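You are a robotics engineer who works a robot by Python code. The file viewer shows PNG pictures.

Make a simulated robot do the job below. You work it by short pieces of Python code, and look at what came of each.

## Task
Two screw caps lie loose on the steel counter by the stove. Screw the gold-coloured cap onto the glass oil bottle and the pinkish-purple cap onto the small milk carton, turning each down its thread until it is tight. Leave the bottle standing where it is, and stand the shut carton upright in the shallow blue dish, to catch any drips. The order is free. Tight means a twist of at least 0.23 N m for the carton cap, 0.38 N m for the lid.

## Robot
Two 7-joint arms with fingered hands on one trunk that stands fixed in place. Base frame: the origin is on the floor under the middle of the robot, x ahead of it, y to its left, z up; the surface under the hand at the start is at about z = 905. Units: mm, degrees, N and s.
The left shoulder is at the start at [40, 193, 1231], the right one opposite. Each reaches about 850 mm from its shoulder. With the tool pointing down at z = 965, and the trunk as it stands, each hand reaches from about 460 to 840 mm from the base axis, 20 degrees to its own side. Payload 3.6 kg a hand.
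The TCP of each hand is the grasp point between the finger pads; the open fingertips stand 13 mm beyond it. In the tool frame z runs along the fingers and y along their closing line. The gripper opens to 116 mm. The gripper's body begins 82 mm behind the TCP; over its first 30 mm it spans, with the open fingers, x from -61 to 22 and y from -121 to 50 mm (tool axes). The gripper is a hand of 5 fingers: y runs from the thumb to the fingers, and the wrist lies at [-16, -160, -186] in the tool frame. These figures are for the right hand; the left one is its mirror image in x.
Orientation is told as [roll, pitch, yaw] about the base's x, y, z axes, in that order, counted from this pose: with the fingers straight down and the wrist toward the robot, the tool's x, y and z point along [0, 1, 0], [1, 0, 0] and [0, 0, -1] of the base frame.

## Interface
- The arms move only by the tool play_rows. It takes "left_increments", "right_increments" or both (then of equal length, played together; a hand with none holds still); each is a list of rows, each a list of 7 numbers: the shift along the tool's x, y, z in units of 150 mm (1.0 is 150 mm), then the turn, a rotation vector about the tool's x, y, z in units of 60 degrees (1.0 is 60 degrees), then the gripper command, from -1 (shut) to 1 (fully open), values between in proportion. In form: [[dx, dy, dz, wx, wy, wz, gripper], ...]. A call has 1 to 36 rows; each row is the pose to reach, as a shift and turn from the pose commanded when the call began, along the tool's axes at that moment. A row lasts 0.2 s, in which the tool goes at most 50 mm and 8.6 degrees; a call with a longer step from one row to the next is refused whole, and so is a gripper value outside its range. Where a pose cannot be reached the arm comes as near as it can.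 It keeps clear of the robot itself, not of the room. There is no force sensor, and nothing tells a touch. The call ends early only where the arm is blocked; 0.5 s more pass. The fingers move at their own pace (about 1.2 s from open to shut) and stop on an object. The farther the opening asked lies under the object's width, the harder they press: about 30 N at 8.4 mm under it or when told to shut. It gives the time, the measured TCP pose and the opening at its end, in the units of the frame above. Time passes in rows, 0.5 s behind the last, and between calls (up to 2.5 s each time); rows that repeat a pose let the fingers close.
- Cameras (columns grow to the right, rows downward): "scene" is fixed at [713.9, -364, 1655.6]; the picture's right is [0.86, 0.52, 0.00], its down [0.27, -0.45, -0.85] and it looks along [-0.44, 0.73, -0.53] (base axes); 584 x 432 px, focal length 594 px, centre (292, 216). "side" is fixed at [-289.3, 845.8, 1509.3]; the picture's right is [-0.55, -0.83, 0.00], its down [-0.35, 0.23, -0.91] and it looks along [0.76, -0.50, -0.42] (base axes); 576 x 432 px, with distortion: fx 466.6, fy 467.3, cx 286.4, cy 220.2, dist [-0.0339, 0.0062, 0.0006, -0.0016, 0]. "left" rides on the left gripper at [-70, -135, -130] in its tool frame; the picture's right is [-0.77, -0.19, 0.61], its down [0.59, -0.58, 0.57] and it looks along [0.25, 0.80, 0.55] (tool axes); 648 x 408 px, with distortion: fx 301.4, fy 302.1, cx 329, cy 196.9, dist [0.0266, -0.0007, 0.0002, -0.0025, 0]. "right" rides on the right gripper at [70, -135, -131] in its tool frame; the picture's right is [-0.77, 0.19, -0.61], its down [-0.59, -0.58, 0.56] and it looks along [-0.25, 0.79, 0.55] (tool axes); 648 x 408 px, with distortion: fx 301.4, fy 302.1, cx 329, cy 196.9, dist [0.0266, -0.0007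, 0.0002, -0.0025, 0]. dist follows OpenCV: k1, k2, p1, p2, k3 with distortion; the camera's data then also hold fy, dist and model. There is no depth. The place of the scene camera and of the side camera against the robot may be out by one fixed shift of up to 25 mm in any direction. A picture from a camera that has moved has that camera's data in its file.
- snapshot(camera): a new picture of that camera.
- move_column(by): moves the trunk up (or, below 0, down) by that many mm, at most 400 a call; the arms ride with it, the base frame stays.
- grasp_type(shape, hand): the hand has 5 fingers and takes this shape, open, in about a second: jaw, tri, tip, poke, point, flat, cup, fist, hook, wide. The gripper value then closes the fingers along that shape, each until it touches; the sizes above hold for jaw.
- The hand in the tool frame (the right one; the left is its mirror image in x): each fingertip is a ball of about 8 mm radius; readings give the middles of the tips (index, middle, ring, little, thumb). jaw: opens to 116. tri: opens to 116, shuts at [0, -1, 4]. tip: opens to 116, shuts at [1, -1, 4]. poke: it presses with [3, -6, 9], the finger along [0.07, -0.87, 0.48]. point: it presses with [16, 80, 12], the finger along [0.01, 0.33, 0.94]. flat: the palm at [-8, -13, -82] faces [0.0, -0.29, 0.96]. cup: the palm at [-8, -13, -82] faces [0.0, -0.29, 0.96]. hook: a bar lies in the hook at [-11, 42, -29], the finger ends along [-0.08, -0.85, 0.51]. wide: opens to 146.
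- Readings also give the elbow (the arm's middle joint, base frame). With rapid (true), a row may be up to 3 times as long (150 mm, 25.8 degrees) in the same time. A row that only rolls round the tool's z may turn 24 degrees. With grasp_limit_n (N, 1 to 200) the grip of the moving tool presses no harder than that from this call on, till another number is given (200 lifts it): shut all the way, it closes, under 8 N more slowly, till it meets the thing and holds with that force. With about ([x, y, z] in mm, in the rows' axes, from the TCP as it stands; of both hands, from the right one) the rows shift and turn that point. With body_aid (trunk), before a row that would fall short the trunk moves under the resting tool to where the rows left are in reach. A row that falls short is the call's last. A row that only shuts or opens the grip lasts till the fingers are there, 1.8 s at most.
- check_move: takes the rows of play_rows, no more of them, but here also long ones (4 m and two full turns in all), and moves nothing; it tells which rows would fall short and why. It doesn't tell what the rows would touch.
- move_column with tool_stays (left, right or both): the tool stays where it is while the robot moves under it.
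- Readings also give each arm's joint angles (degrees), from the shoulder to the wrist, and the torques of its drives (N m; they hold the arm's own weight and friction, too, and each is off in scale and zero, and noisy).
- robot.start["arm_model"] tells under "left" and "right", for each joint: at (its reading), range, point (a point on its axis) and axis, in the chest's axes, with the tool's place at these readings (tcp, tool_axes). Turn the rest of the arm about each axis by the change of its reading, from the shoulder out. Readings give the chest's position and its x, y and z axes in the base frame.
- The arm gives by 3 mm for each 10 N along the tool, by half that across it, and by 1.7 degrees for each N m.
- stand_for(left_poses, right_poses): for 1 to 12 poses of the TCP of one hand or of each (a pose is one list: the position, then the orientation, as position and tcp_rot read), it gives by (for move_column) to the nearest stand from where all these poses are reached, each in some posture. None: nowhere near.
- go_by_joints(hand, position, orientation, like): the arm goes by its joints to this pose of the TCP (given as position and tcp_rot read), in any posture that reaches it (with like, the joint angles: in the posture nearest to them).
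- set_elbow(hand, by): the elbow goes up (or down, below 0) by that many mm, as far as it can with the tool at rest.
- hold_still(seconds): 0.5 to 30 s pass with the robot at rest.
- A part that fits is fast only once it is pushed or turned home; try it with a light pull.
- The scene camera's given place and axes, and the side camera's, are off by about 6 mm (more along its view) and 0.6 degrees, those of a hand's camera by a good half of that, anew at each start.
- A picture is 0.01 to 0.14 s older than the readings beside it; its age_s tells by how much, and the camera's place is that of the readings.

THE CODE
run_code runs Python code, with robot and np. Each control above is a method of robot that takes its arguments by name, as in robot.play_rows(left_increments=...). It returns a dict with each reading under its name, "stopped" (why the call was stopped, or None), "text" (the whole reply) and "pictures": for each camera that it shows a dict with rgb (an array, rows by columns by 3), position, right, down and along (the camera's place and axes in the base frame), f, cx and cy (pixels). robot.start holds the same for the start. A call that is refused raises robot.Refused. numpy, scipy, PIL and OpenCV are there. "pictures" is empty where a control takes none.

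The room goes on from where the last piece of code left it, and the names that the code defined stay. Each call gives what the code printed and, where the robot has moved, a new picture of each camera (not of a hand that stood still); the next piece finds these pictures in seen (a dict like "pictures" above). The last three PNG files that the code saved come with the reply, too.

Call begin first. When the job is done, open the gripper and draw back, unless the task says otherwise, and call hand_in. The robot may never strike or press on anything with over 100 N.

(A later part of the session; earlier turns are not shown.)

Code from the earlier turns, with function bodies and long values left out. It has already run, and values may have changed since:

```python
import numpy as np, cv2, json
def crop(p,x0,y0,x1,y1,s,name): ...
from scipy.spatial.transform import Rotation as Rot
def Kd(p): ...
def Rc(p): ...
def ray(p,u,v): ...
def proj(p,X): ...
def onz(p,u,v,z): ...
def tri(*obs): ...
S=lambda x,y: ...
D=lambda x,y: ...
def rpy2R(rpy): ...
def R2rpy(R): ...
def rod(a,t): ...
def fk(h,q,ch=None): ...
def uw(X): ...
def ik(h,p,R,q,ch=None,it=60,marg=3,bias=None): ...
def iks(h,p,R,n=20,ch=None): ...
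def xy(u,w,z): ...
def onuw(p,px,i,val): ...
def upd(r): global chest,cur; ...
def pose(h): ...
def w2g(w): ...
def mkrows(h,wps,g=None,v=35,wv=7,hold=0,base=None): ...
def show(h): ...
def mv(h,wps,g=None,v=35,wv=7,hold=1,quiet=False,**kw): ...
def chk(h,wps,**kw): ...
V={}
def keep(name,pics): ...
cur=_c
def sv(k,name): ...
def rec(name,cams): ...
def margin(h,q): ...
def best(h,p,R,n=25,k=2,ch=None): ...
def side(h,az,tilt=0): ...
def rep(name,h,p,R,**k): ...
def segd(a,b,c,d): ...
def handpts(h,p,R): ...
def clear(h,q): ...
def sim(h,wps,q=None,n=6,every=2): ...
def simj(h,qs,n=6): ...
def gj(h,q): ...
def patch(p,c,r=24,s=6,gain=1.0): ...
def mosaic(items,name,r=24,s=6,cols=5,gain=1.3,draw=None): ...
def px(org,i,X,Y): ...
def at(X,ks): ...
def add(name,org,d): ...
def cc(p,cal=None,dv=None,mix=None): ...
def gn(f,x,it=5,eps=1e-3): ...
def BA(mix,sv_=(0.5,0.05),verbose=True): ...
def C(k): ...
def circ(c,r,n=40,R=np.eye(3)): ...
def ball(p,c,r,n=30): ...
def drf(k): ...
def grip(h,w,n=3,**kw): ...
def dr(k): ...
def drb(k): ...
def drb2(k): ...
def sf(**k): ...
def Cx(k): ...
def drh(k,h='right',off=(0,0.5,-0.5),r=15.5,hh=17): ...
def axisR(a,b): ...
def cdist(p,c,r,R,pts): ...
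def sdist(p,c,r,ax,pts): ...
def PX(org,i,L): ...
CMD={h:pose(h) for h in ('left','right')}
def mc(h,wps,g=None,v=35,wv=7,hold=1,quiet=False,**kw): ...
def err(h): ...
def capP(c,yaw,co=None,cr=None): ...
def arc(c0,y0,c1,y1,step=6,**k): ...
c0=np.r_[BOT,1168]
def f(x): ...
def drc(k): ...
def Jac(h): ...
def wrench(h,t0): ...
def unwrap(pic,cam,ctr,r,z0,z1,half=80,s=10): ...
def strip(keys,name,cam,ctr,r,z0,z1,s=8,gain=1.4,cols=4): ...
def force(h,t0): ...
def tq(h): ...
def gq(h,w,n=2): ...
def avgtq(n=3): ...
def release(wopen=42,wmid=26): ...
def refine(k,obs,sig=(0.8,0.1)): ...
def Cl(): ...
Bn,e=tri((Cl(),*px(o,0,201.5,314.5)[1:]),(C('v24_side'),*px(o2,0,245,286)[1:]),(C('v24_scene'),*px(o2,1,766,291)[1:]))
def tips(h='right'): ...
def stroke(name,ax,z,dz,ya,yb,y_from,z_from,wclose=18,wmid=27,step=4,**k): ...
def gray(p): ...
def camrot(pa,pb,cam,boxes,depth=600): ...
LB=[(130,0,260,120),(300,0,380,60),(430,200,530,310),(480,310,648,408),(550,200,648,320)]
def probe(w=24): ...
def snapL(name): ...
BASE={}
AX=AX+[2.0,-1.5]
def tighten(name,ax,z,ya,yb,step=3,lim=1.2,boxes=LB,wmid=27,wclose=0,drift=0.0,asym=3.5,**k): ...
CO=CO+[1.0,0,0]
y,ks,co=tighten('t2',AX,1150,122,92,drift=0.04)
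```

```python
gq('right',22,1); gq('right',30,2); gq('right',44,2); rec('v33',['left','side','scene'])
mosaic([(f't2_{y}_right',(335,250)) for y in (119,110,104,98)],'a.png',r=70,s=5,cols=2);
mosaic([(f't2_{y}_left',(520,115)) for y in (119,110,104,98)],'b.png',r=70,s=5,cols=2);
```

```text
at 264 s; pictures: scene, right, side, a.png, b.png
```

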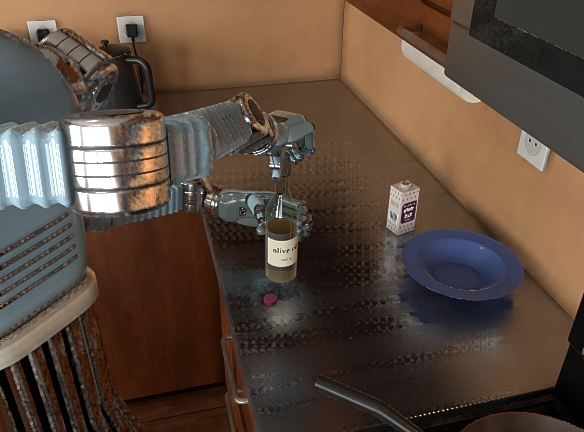

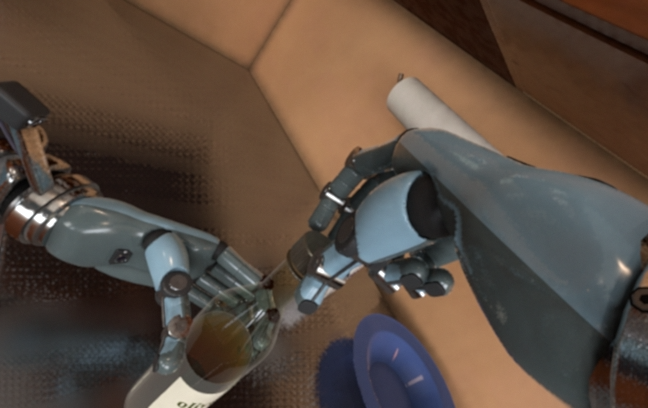

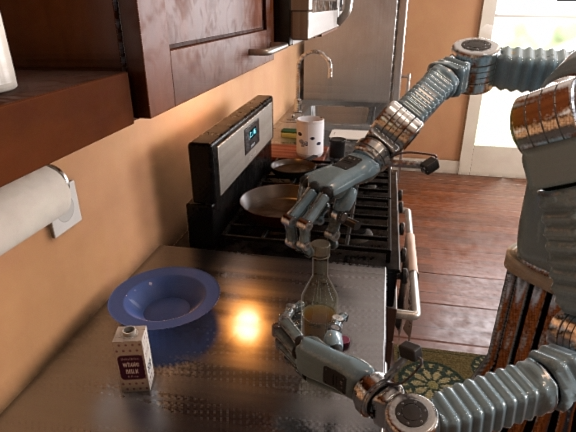

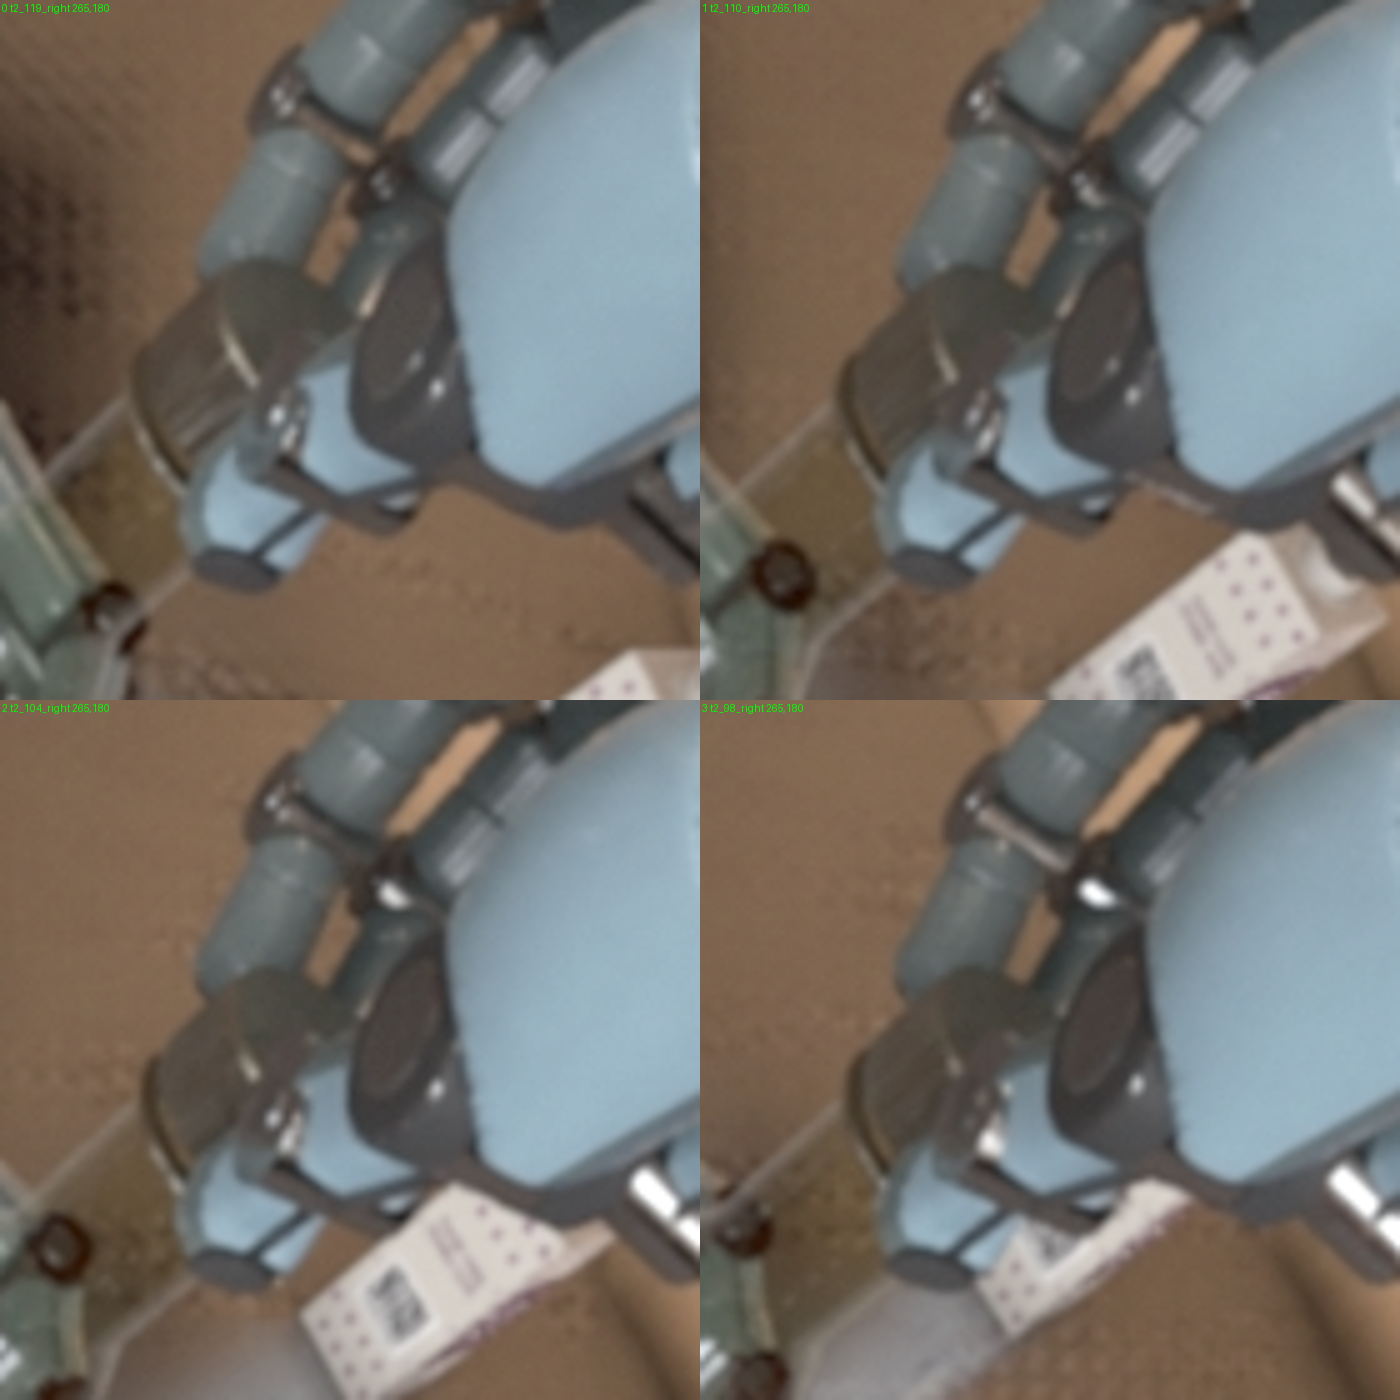

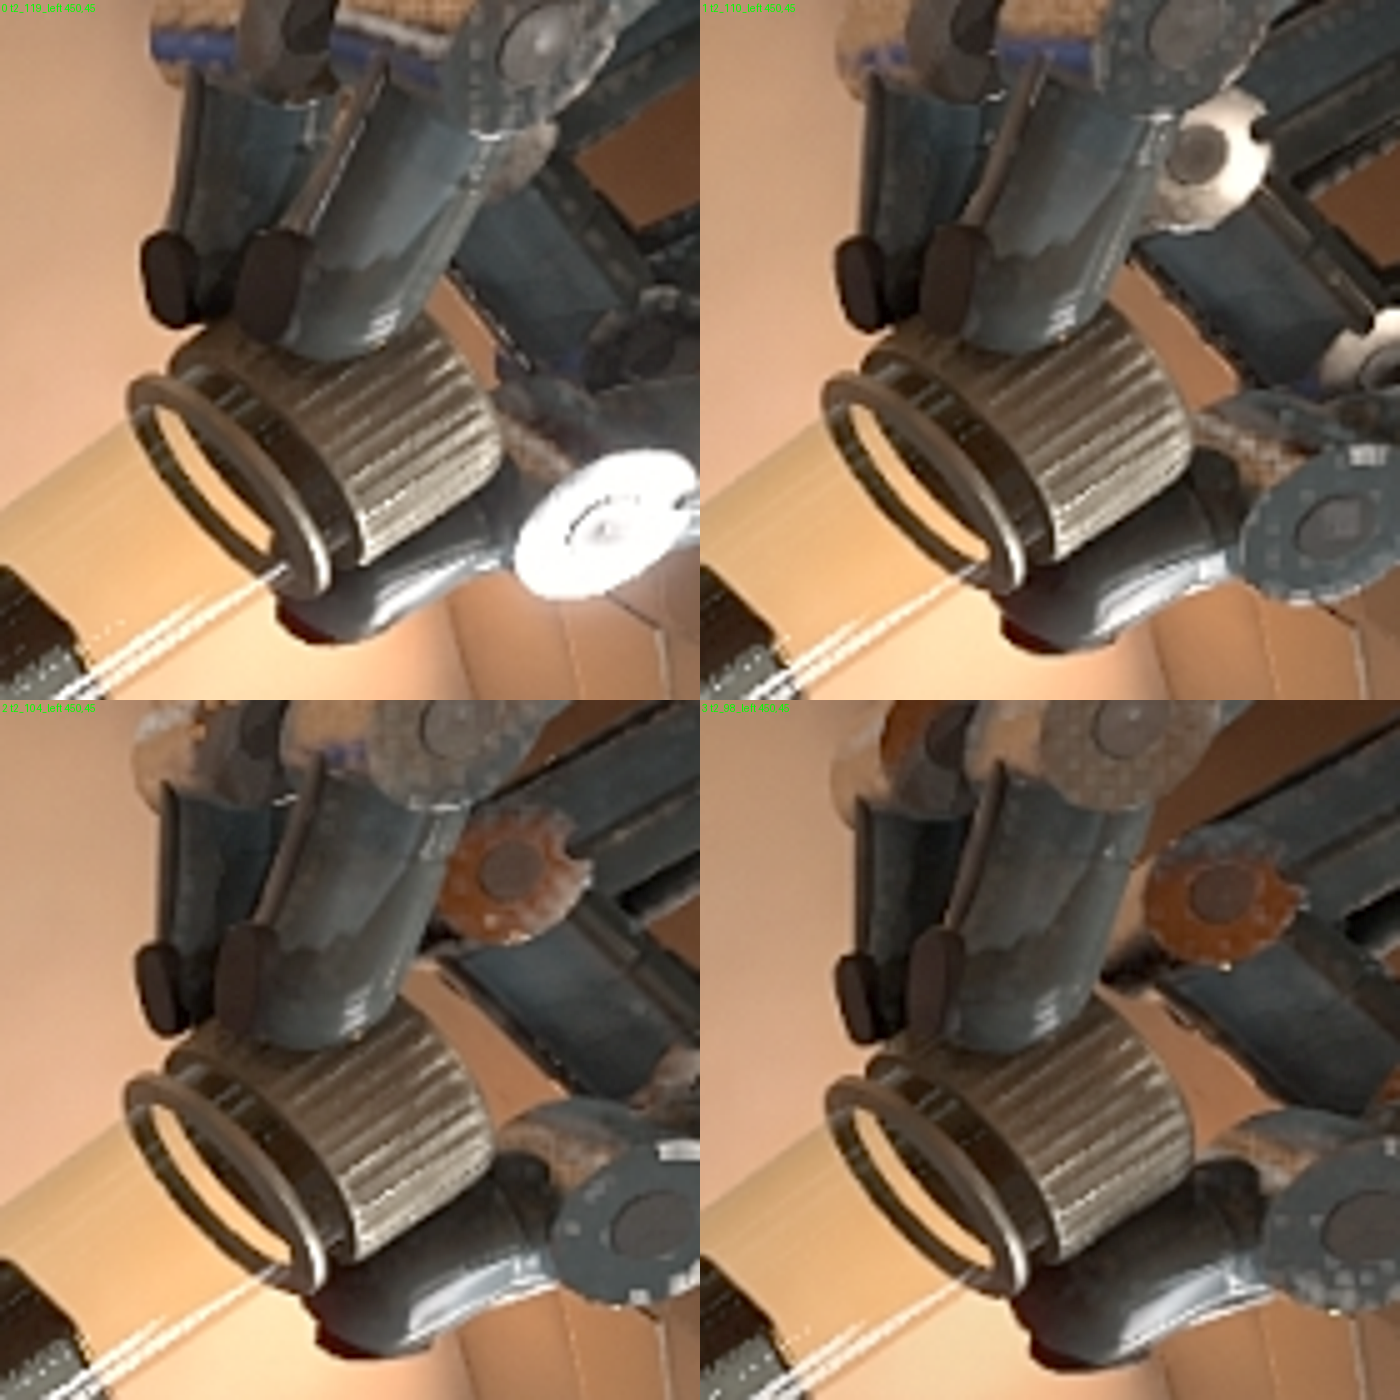

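```python
gq('right',56,2)
CO2=np.array([1.0,-0.4,13.8]); CR2=axisR(4,0); K2=dict(co=CO2,cr=CR2)
gq('left',58,1); gq('left',66,2); gq('left',78,2)
mc('left',[(CMD['left'][0]+CMD['left'][1]@[-25,0,3],None)],v=8,hold=2)
grip('left',66,2); grip('left',58,2); grip('left',48,2); grip('left',0,2)
for y in (75,80,112,115,118):
    r=robot.check_move(right_increments=mkrows('right',[capP(np.r_[AX,1148.5],95,**K2)]+arc(np.r_[AX,1148.5],95,np.r_[AX,1148.5],y,step=2.5,**K2),base=CMD['right'])); print(y,r['text'].split('\n')[0][:110])
rec('v34',['left','right','side','scene'])
o=mosaic([('v34_left',proj(C('v34_left'),c0-[0,0,15])[0]),('v34_left',(300,40)),('v34_left',(180,75))],'a.png',r=50,s=5,cols=3,gain=1.3)
o2=mosaic([(k,proj(C(k),c0-[0,0,12])[0]) for k in ('v34_side','v34_scene','v34_right')],'b.png',r=36,s=7,cols=3)
```

```text
left pos [ 207.6  435.6 1052.8] err [ 0.9  0.1 -1.2] rot err [ 0.   0.1 -0.1] w 78.8 tq [-2.92, 5.32, 3.02, 6.18, 1.73, -0.22, -0.22]
left asked 66 width 65.7 [[-8.0, 39.5, 5.3], [11.0, 41.1, 5.1], [28.2, 40.1, -0.9], [43.1, 38.4, -16.1], [-1.0, -41.2, 4.9]]
left asked 58 width 64.2 [[-8.0, 39.5, 5.3], [10.4, 41.1, 4.6], [28.2, 40.1, -0.9], [43.1, 38.4, -16.1], [-0.2, -37.7, 6.6]]
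left asked 48 width 62.2 [[-8.0, 39.5, 5.3], [10.4, 41.1, 4.6], [28.2, 40.1, -0.9], [43.0, 37.2, -16.7], [-0.7, -38.3, 4.8]]
left asked 0 width 62.2 [[-8.0, 39.5, 5.3], [10.4, 41.1, 4.6], [26.6, 40.2, -1.5], [43.0, 37.2, -16.7], [-0.7, -38.3, 4.8]]
75 every row is in reach
80 every row is in reach
112 every row is in reach
115 every row is in reach
118 every row is in reach
at 273 s; pictures: scene, right, left, side, a.png, b.png
```

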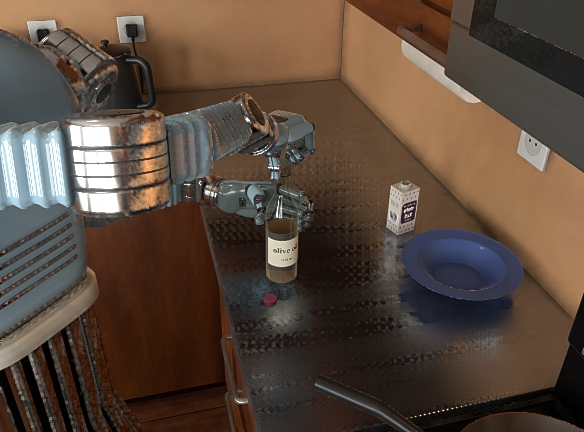

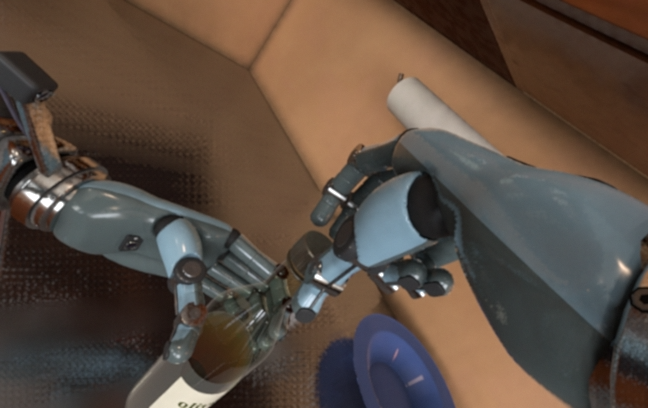

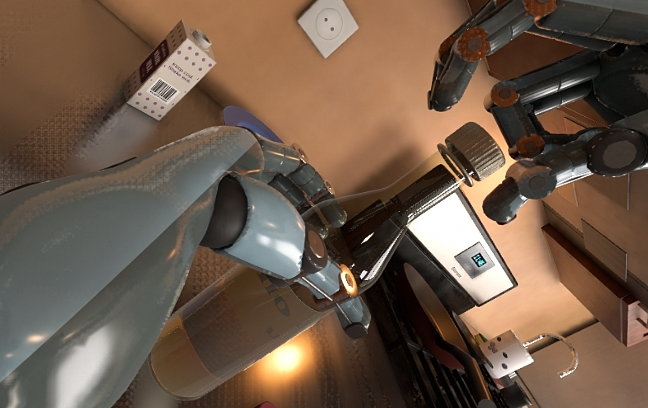

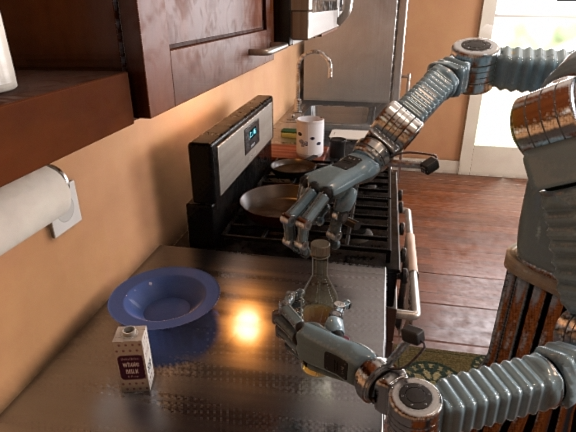

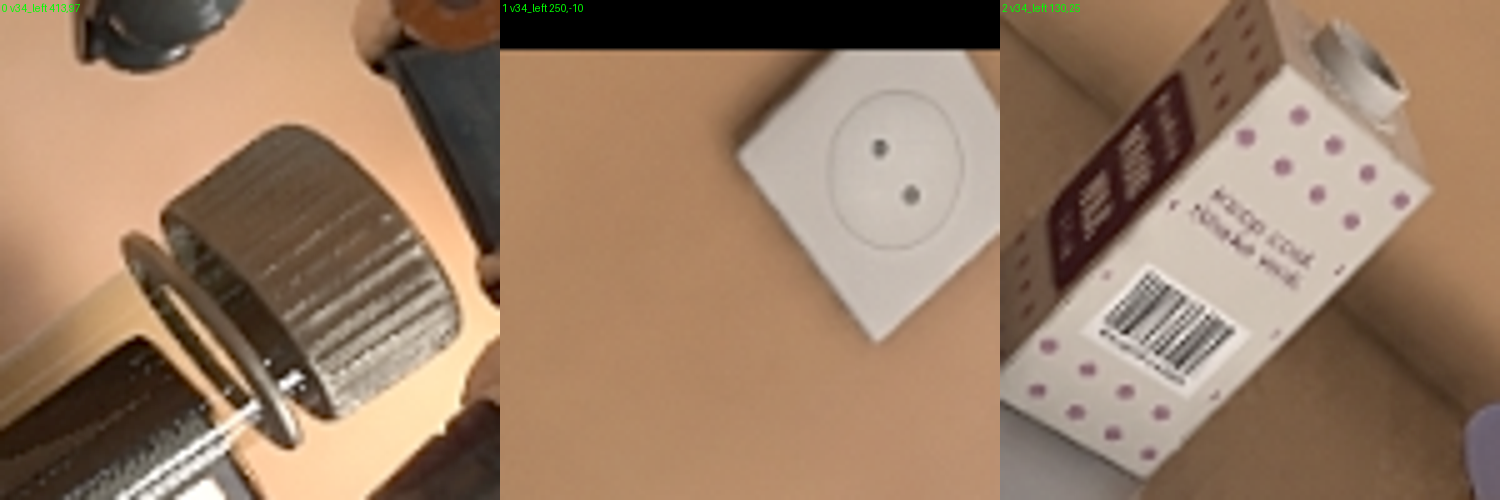

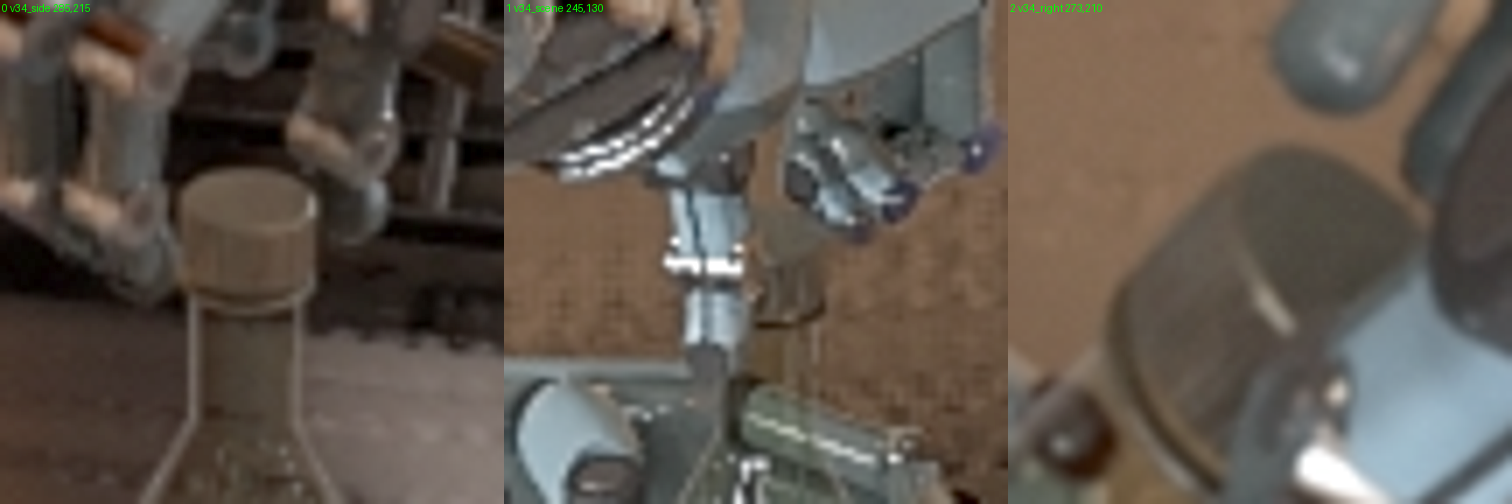

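```python
refine('v34_left',[('sL',px(o,1,879,148)[1:]),('sR',px(o,1,910,195)[1:]),('c2',px(o,2,1285,65)[1:]),('c1',px(o,2,1434,188)[1:])])
LK='v34_left'; Bold=Bn.copy()
Bn,e=tri((Cl(),*px(o,0,211,339.5)[1:]),(C('v34_side'),*px(o2,0,248,283)[1:]),(C('v34_scene'),*px(o2,1,766,297)[1:])); print('ring',Bn,e,Bn-Bold,AX)
t,R=pose('right'); print('cap bottom in tool',R.T@(np.r_[Bn[:2],1150.3]-t))
LB2=[(120,10,220,125),(290,0,365,65),(410,215,520,310),(470,310,648,408),(540,225,648,360)]
mc('right',[capP(np.r_[AX,1149],95,**K2)]+arc(np.r_[AX,1149],95,np.r_[AX,1148.5],114,step=5,**K2),hold=1); rec('v35',['left'])
gq('right',34,2); d=probe(); gq('right',15,2); gq('right',0,3); print(tips()); rec('v36',['left','right']); print(camrot(V['v35_left'],V['v36_left'],Cl(),LB2))
xc=np.array([*Bn[:2],1150.3,0,0,14.9])
def drt(k):
    p=Cx(k); t,R=pose('right'); return drc(k)+[(ball(p,t+R@np.array(cur['right_fingertips'][i]),8),(255,0,255)) for i in (0,1,4)]
mosaic([(k,proj(Cx(k),np.r_[Bn[:2],1157])[0]) for k in ('v36_left','v36_right')],'b.png',r=55,s=6,cols=2,draw=drt);
```

```text
refine [0.33, -0.37, -0.27, 0.04, 0.04, 0.06] 1.905427766982815
ring [ 209.4  441.3 1145.6] [1.1, 1.0, 0.9] [ 1.5 -2.4 -0.5] [214.4 441.9]
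cap bottom in tool [ 4.4 -0.9 11.9]
right pos [ 214.7  441.3 1164.6] err [-0.9 -0.5  2.3] rot err [ 0.1  0.2 -0.3] w 54.7 tq [11.66, 6.91, 7.46, 0.49, 0.87, 1.05, -0.15]
tips [[10.3, 22.2, 5.2], [-9.9, 20.3, 3.6], [-0.2, -20.8, 4.1]] dx 2.1 dy 0.2 w 24.8
tips [[10.7, 20.6, 3.5], [-8.7, 19.4, 3.8], [-0.8, -17.3, 4.8]] dx 1.3 dy 1.3 w 23.3
([0.05, -0.058, 0.082], 133, 0.18)
at 280 s; pictures: scene, right, side, b.png
```

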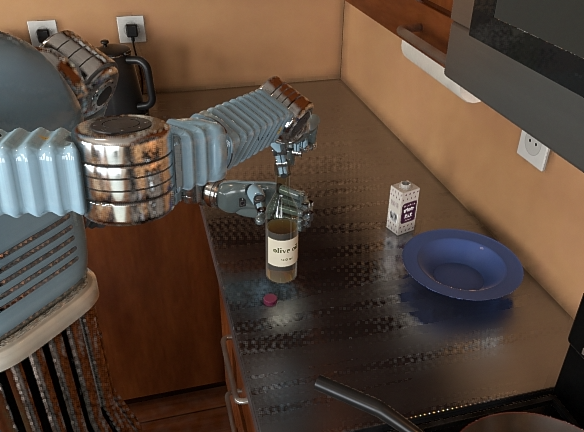

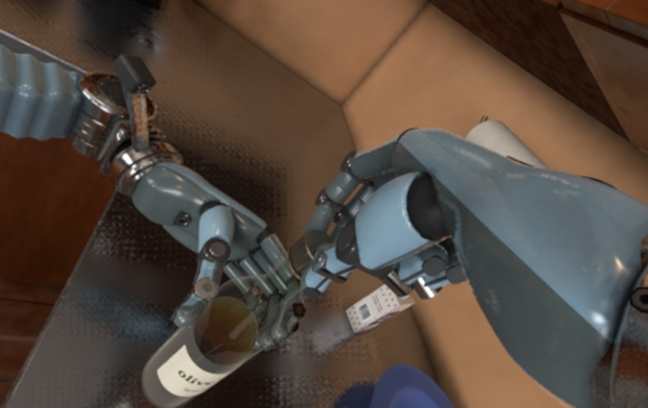

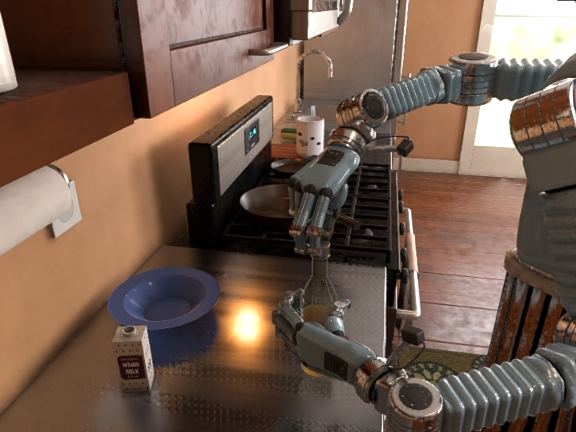

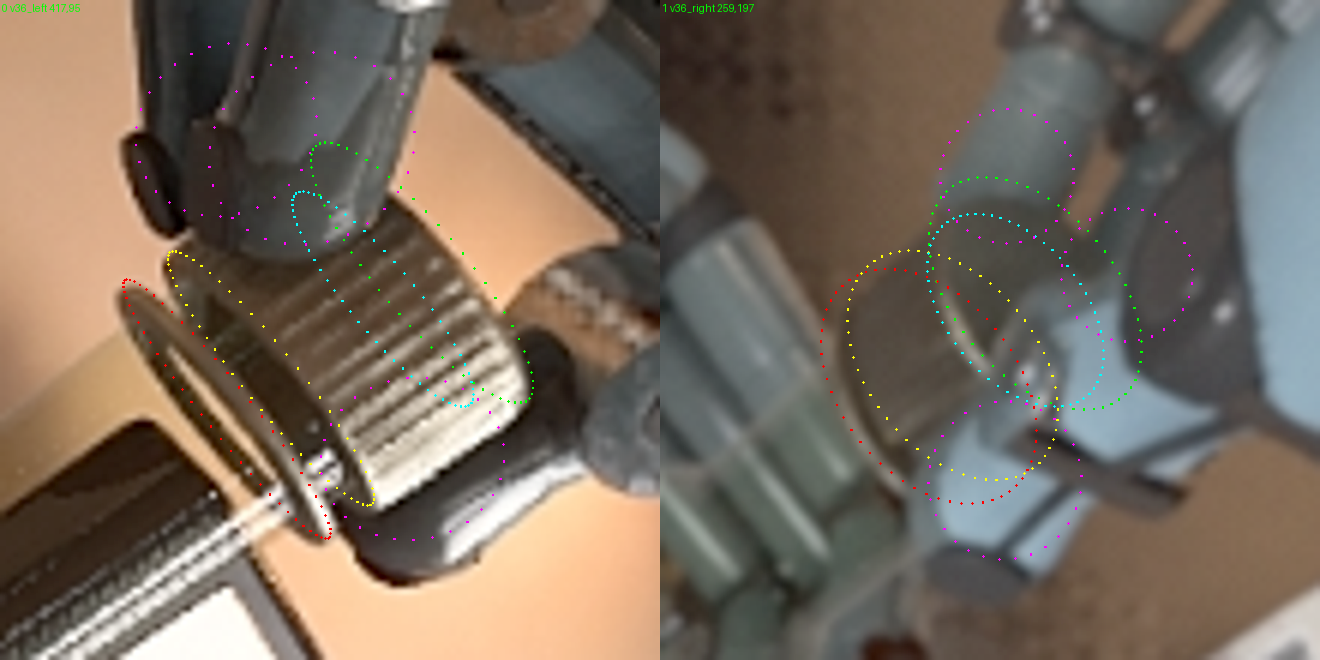

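```python
def turnloop(name,base,ax,z,ya,yb,step=3,lim=1.2,boxes=LB,asym=4.0,drop=0.12,**k):
    y=ya; ks=[]; pk=0
    while y-step>=yb:
        mc('right',arc(np.r_[ax,z],y,np.r_[ax,z],y-step,step=step,**k),hold=0,quiet=True); y-=step
        rot=camrot(base,snapL(f'{name}_{y}'),Cl(),boxes); ks.append(f'{name}_{y}_left'); rec(f'{name}_{y}',['right'])
        t,R=pose('right'); f=np.array(cur['right_fingertips']); pk=max(pk,-rot[0][2])
        print(y,'Lrot',rot[0],'Rlag',np.degrees(Rot.from_matrix(R@CMD['right'][1].T).as_rotvec()),'tx',f[[0,1,4],0],'ty',f[[0,1,4],1],'J',cur['right_joint torques'][4:],'LJ',cur['left_joint torques'][4:])
        if rot[0][2]<-lim or -rot[0][2]<pk-drop or abs(f[0,1]-f[1,1])>asym: break
    return y,ks
y,ks=turnloop('t3',V['v35_left'],AX,1148.5,114,81,boxes=LB2,**K2)
strip(['v36_left']+ks,'a.png',Cl(),Bn,14.9,1140,1172,s=8)
```

```text
111 Lrot [0.02, -0.013, -0.054] Rlag [ 0.2 -0.2 -0.2] tx [  9.8 -10.   -0.8] ty [ 21.5  19.4 -17.3] J [0.88, 1.58, -0.04] LJ [1.09, -0.25, -0.14]
108 Lrot [0.004, -0.035, -0.098] Rlag [-0.  -0.3  0.2] tx [  9.7 -10.   -1.7] ty [ 20.   19.4 -16.5] J [0.77, 1.62, -0.02] LJ [0.98, -0.13, -0.17]
105 Lrot [0.039, -0.03, -0.134] Rlag [ 0.3 -0.2  0.1] tx [  9.7 -10.   -2.9] ty [ 20.   19.4 -16.5] J [0.57, 1.97, 0.1] LJ [1.07, -0.31, -0.16]
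102 Lrot [-0.008, -0.081, -0.294] Rlag [ 0.4 -0.2  0.3] tx [  9.7 -10.   -2.9] ty [ 20.   19.4 -16.5] J [0.61, 1.96, 0.05] LJ [1.19, -0.16, -0.2]
99 Lrot [-0.033, -0.055, -0.43] Rlag [ 0.2 -0.3 -0. ] tx [ 9.7 -9.7 -2.9] ty [ 20.   19.  -16.5] J [0.4, 1.69, 0.1] LJ [1.14, 0.02, -0.24]
96 Lrot [-0.006, 0.003, -0.55] Rlag [ 0.2 -0.4  0.4] tx [ 9.7 -9.6 -0.7] ty [ 20.   19.9 -17.1] J [0.09, 1.33, 0.13] LJ [1.19, -0.04, -0.24]
93 Lrot [0.006, 0.003, -0.668] Rlag [ 0.2 -0.2  0.4] tx [ 9.7 -9.6 -0.2] ty [ 20.   19.9 -17.9] J [-0.1, 0.88, 0.17] LJ [1.19, 0.03, -0.29]
90 Lrot [0.003, -0.107, -0.412] Rlag [ 0.2 -0.2  0.5] tx [  9.2 -10.4   0.7] ty [ 20.6  17.7 -17. ] J [-0.04, 1.48, 0.21] LJ [1.17, 0.3, -0.17]
at 288 s; pictures: scene, right, side, a.png
```

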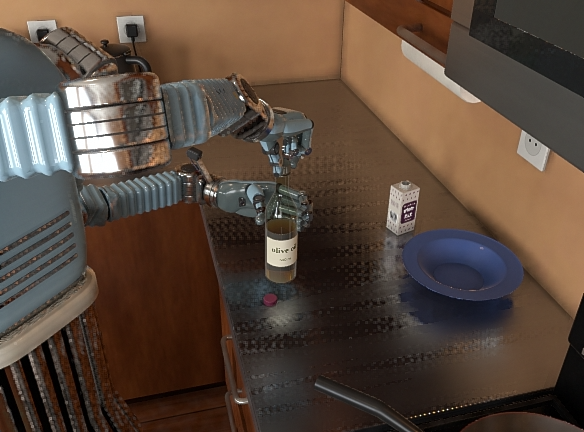

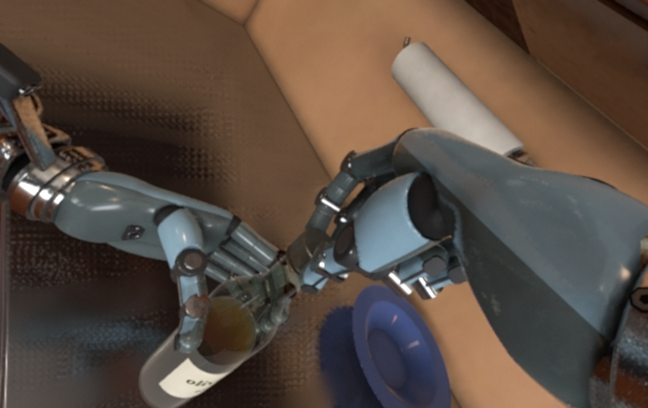

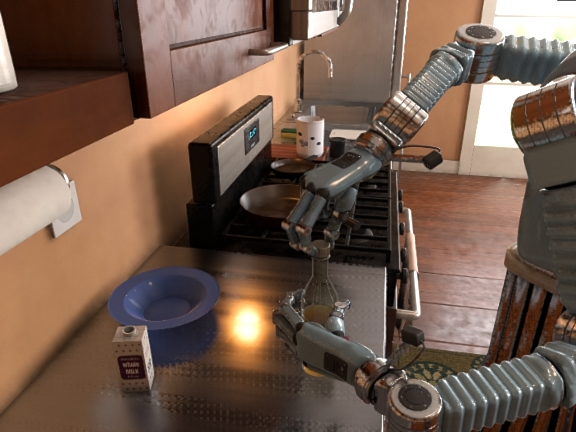

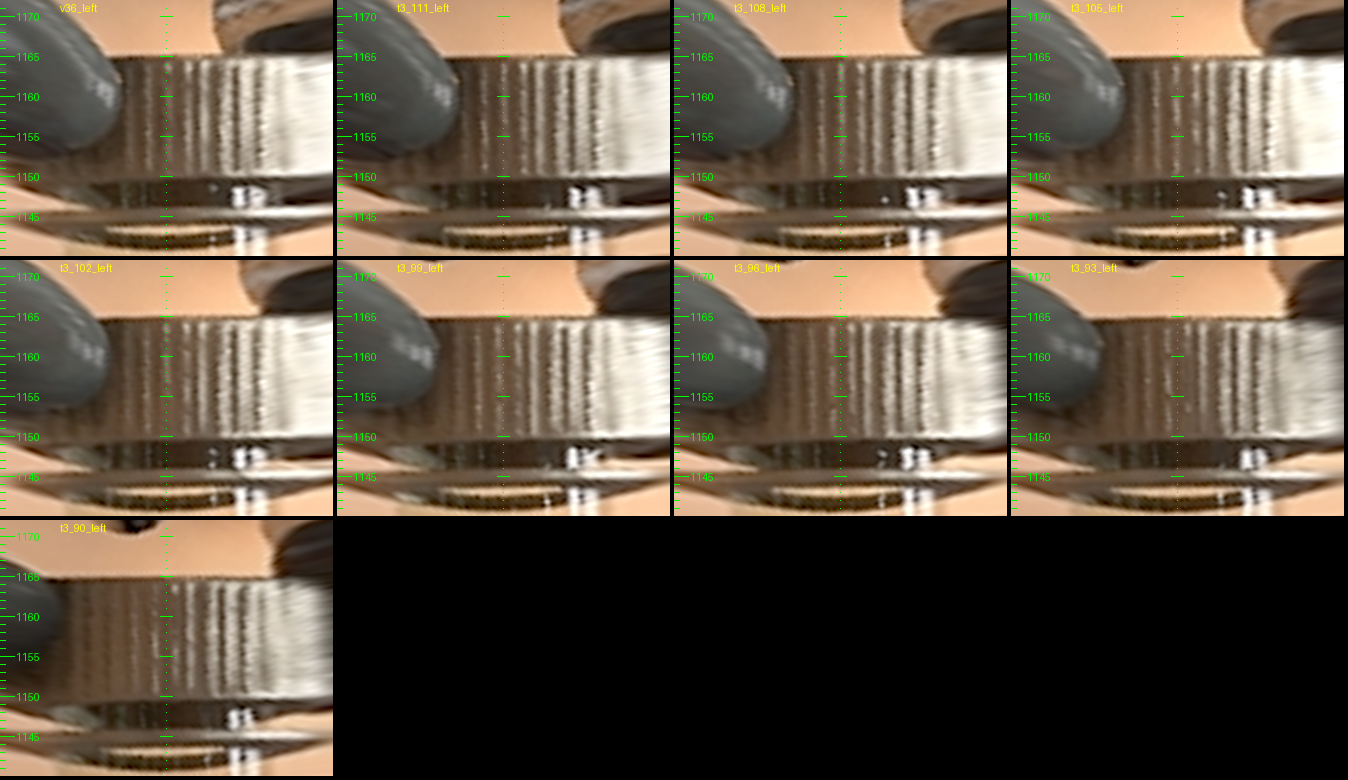

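```python
y,ks2=turnloop('t3',V['v35_left'],AX,1148.5,90,78,boxes=LB2,asym=5,drop=0.2,**K2)
gq('right',22,1); gq('right',30,2); gq('right',44,2); rec('v37',['left','side','scene']); print(camrot(V['v35_left'],V['v37_left'],Cl(),LB2))
strip(['v35_left','t3_90_left']+ks2+['v37_left'],'a.png',Cl(),Bn,14.9,1140,1172,s=8)
mosaic([(k,(281,250)) for k in ('v0_scene','v34_scene','v37_scene')],'c.png',r=40,s=6,cols=3);
```

```text
87 Lrot [-0.019, -0.219, -0.444] Rlag [ 0.2 -0.4  0.6] tx [  9.8 -10.4   0.7] ty [ 21.6  17.7 -17. ] J [0.05, 1.07, 0.18] LJ [-0.01, 0.39, -0.33]
84 Lrot [-0.026, -0.232, -0.415] Rlag [ 0.2 -0.3  0.3] tx [  9.8 -10.4  -0.7] ty [ 21.6  17.7 -16.4] J [-0.18, 1.08, 0.17] LJ [0.92, 0.06, -0.15]
81 Lrot [-0.002, -0.203, -0.467] Rlag [ 0.2 -0.3  0.4] tx [  9.8 -10.4  -1.1] ty [ 21.6  17.7 -15.9] J [-0.35, 0.99, 0.19] LJ [0.98, 0.02, -0.17]
78 Lrot [0.031, -0.235, -0.556] Rlag [ 0.  -0.3  0.6] tx [10.5 -9.8 -1.4] ty [ 20.8  18.  -17. ] J [-0.73, 0.73, 0.24] LJ [1.21, -0.01, -0.17]
([0.074, -0.061, -0.023], 133, 0.11)
at 294 s; pictures: scene, right, side, a.png, c.png
```

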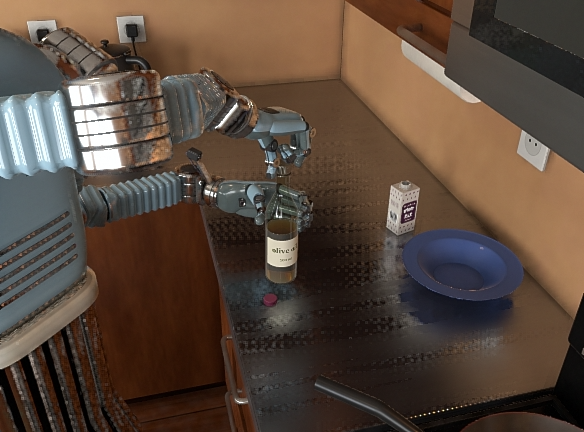

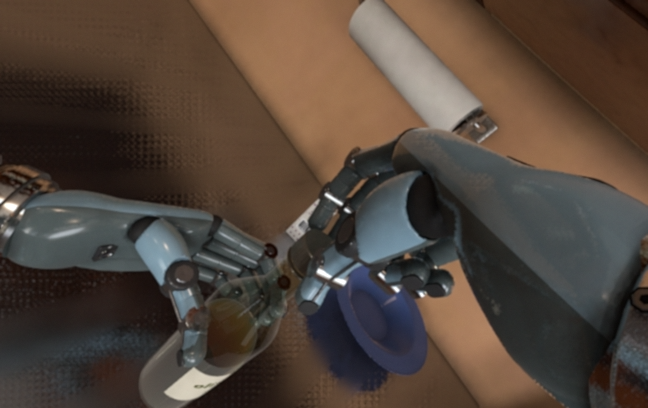

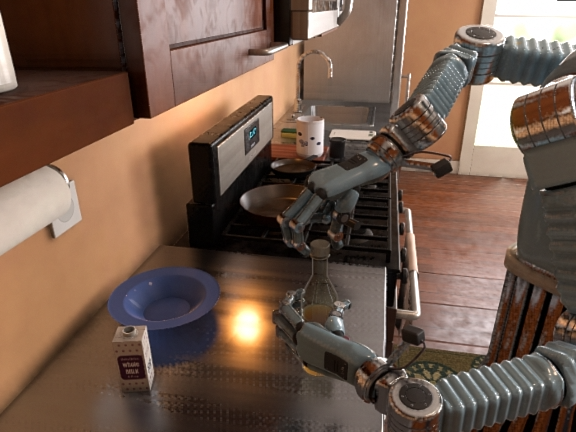

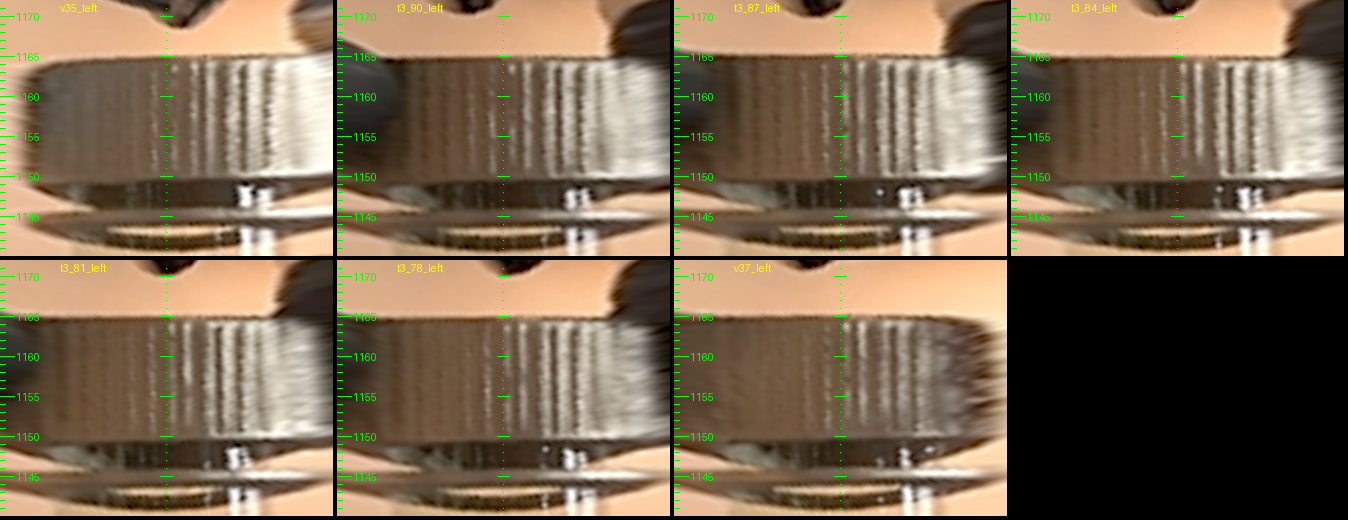

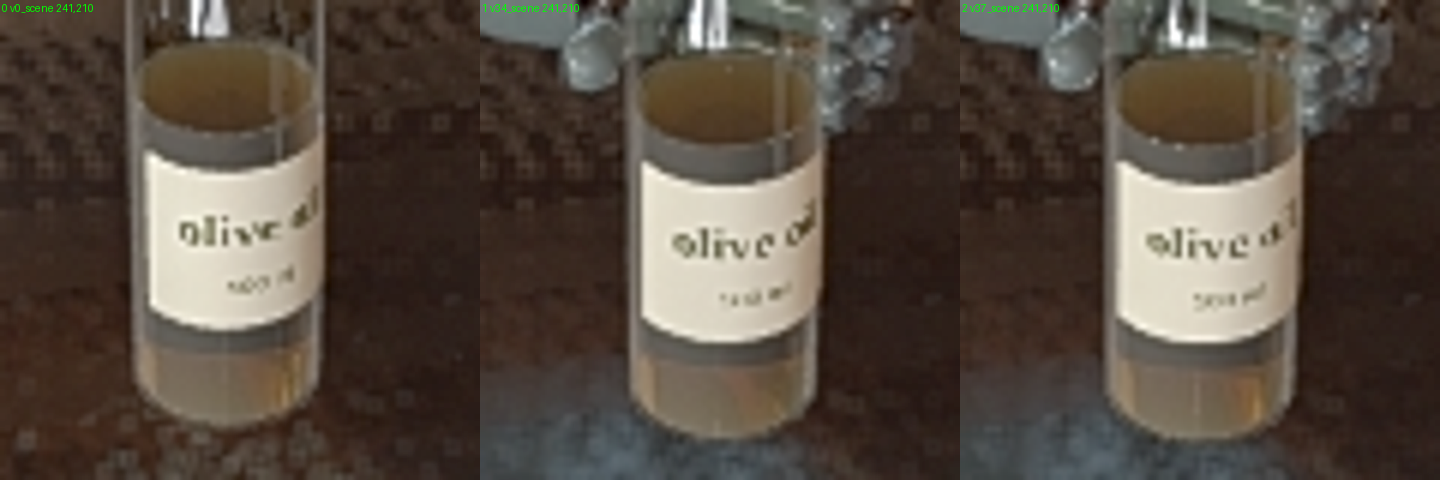

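```python
mc('right',arc(np.r_[AX,1148.5],78,np.r_[AX,1148.5],116,step=6,**K2),hold=1); rec('v38',['left'])
gq('right',34,2); d=probe(); gq('right',15,2); gq('right',0,3); print(tips()); rec('v39',['left'])
y,ks=turnloop('t4',V['v38_left'],AX,1148.5,116,80,step=4,boxes=LB2,drop=0.3,asym=4.5,**K2)
gq('right',22,1); gq('right',30,2); gq('right',44,2); rec('v40',['left','side','scene']); print(camrot(V['v38_left'],V['v40_left'],Cl(),LB2))
strip(['v39_left']+ks+['v40_left'],'a.png',Cl(),Bn,14.9,1140,1172,s=8)
```

```text
right pos [ 214.3  438.9 1164.3] err [-1.3 -2.9  2. ] rot err [-0.1 -0.  -0. ] w 43.0 tq [12.28, 7.06, 6.98, 1.0, 0.78, 1.17, -0.05]
tips [[9.9, 22.0, 3.9], [-9.3, 21.6, 4.4], [-0.2, -19.2, 5.0]] dx 0.4 dy 1.3 w 24.9
tips [[10.4, 21.3, 4.9], [-9.9, 19.6, 4.2], [-0.6, -16.9, 4.6]] dx 1.9 dy 1.8 w 23.4
112 Lrot [-0.009, -0.03, -0.118] Rlag [ 0.3  0.1 -0.1] tx [10.4 -9.4 -2. ] ty [ 21.3  19.1 -17.4] J [1.01, 1.0, -0.05] LJ [1.5, 0.1, -0.07]
108 Lrot [0.014, -0.031, -0.236] Rlag [ 0.2 -0.2  0.2] tx [10.1 -8.7 -2.8] ty [ 20.1  19.2 -17.2] J [0.76, 1.42, 0.05] LJ [1.5, 0.06, -0.09]
104 Lrot [-0.028, -0.068, -0.369] Rlag [ 0.1 -0.1  0.5] tx [ 10.1 -10.6  -3.3] ty [ 20.1  19.2 -15.7] J [0.69, 1.38, 0.06] LJ [1.44, -0.14, -0.08]
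100 Lrot [-0.041, 0.02, -0.303] Rlag [0.2 0.  0.3] tx [ 10.1 -10.1  -1.2] ty [ 20.1  20.2 -17.2] J [0.49, 1.2, 0.07] LJ [1.25, 0.01, -0.15]
96 Lrot [-0.046, 0.024, -0.438] Rlag [ 0.2 -0.5  0.3] tx [ 10.1 -10.1  -0.9] ty [ 20.1  20.2 -16.9] J [0.29, 1.07, 0.07] LJ [1.52, -0.14, -0.13]
92 Lrot [-0.048, 0.008, -0.532] Rlag [ 0.1 -0.1  0.5] tx [ 10.1 -10.1  -1.3] ty [ 20.1  20.2 -16.7] J [0.2, 0.68, 0.16] LJ [1.6, -0.16, -0.2]
88 Lrot [-0.074, 0.051, -0.661] Rlag [-0.  -0.1  0.6] tx [ 10.1 -10.1  -1.3] ty [ 20.1  20.2 -16.7] J [-0.13, 0.78, 0.14] LJ [1.47, 0.22, -0.19]
84 Lrot [-0.032, 0.147, -0.404] Rlag [0.  0.1 0.2] tx [ 9.8 -9.4  1.7] ty [ 19.5  20.8 -17.1] J [-0.66, 0.16, 0.04] LJ [1.39, 0.1, -0.17]
80 Lrot [0.087, 0.224, -0.393] Rlag [-0.1  0.1  0.2] tx [ 9.8 -9.4  1.7] ty [ 19.5  20.8 -17.1] J [-0.38, -0.44, -0.01] LJ [0.79, 0.01, -0.24]
([-0.003, 0.073, 0.094], 143, 0.23)
at 313 s; pictures: scene, side, a.png
```

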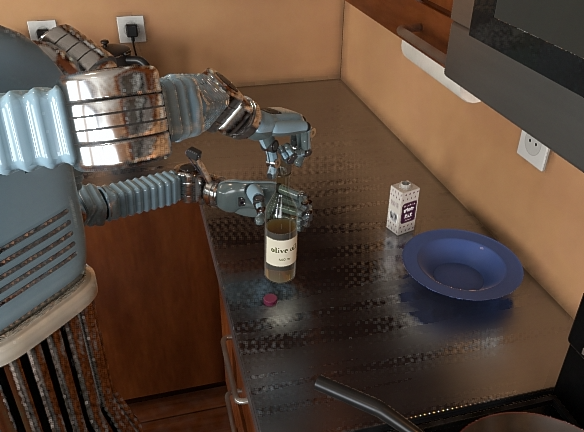

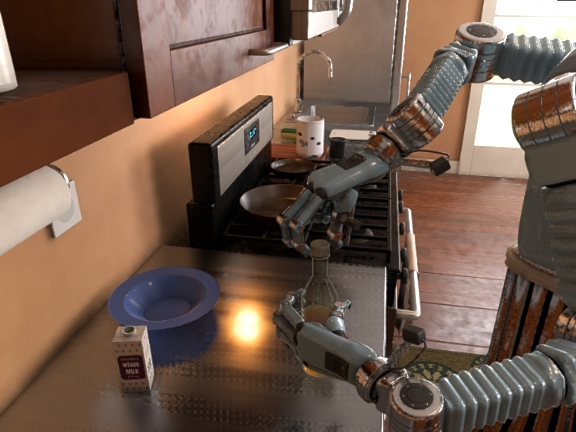

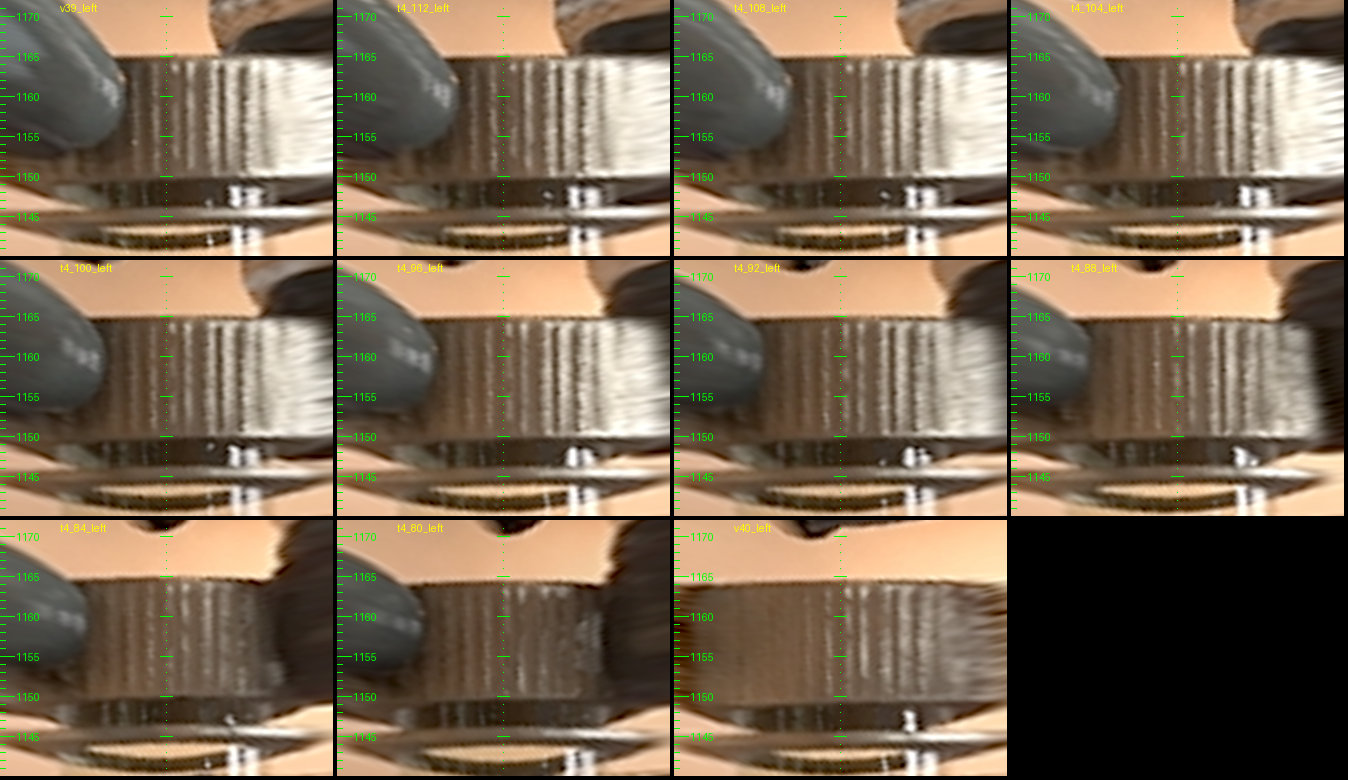

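```python
gq('right',56,2)
mc('right',[capP(np.r_[AX,1195],88,**K2)],v=12,hold=1)
W=[([340,270,1210],rpy2R([0,0,70]))]; r=robot.check_move(right_increments=mkrows('right',W,base=CMD['right'])); print(r['text'][:60])
mc('right',W,v=25,hold=1); show('right')
gq('left',58,1); gq('left',66,2); gq('left',80,2); gq('left',112,3)
mc('left',[(CMD['left'][0]+CMD['left'][1]@[0,0,-110],None)],v=20,hold=2); show('left'); print(cur['chest position'])
rec('v41',['left','right','side','scene'])
```

```text
right pos [ 213.4  440.8 1209.8] err [-2.  -0.5  1. ] rot err [ 0.4  0.1 -0.2] w 54.9 tq [9.74, 10.55, 7.22, -1.75, -0.29, 0.8, -0.06]
every row is in reach
right fingertips at the last pose, as 
right pos [ 337.7  265.8 1213.6] err [-2.3 -4.2  3.6] rot err [ 0.5 -0.2 -0.2] w 54.9 tq [13.74, 7.23, 6.92, -1.22, -0.47, 0.49, -0.12]
right [ 337.7  265.8 1213.6] [ 0.  -0.5 69.8] w 54.9 q [109.9  24.2 -89.7 111.2  57.2 -35.8  66. ] elb [ 339.5 -158.5 1495.9] t 317.2
left pos [ 136.7  520.5 1054.8] err [0.8 0.9 0.8] rot err [-0.1  0.2  0.1] w 112.1 tq [-4.53, 9.56, 4.05, 5.25, 1.73, -0.39, -0.19]
left [ 136.7  520.5 1054.8] [-90.    0.2  40.2] w 112.1 q [-30.4  13.5  67.5  76.1 125.1 -82.1  -9.6] elb [-138.2  278.5 1110.6] t 323.1
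[3.6, -0.4, 1368.1]
at 323 s; pictures: scene, right, left, side
```

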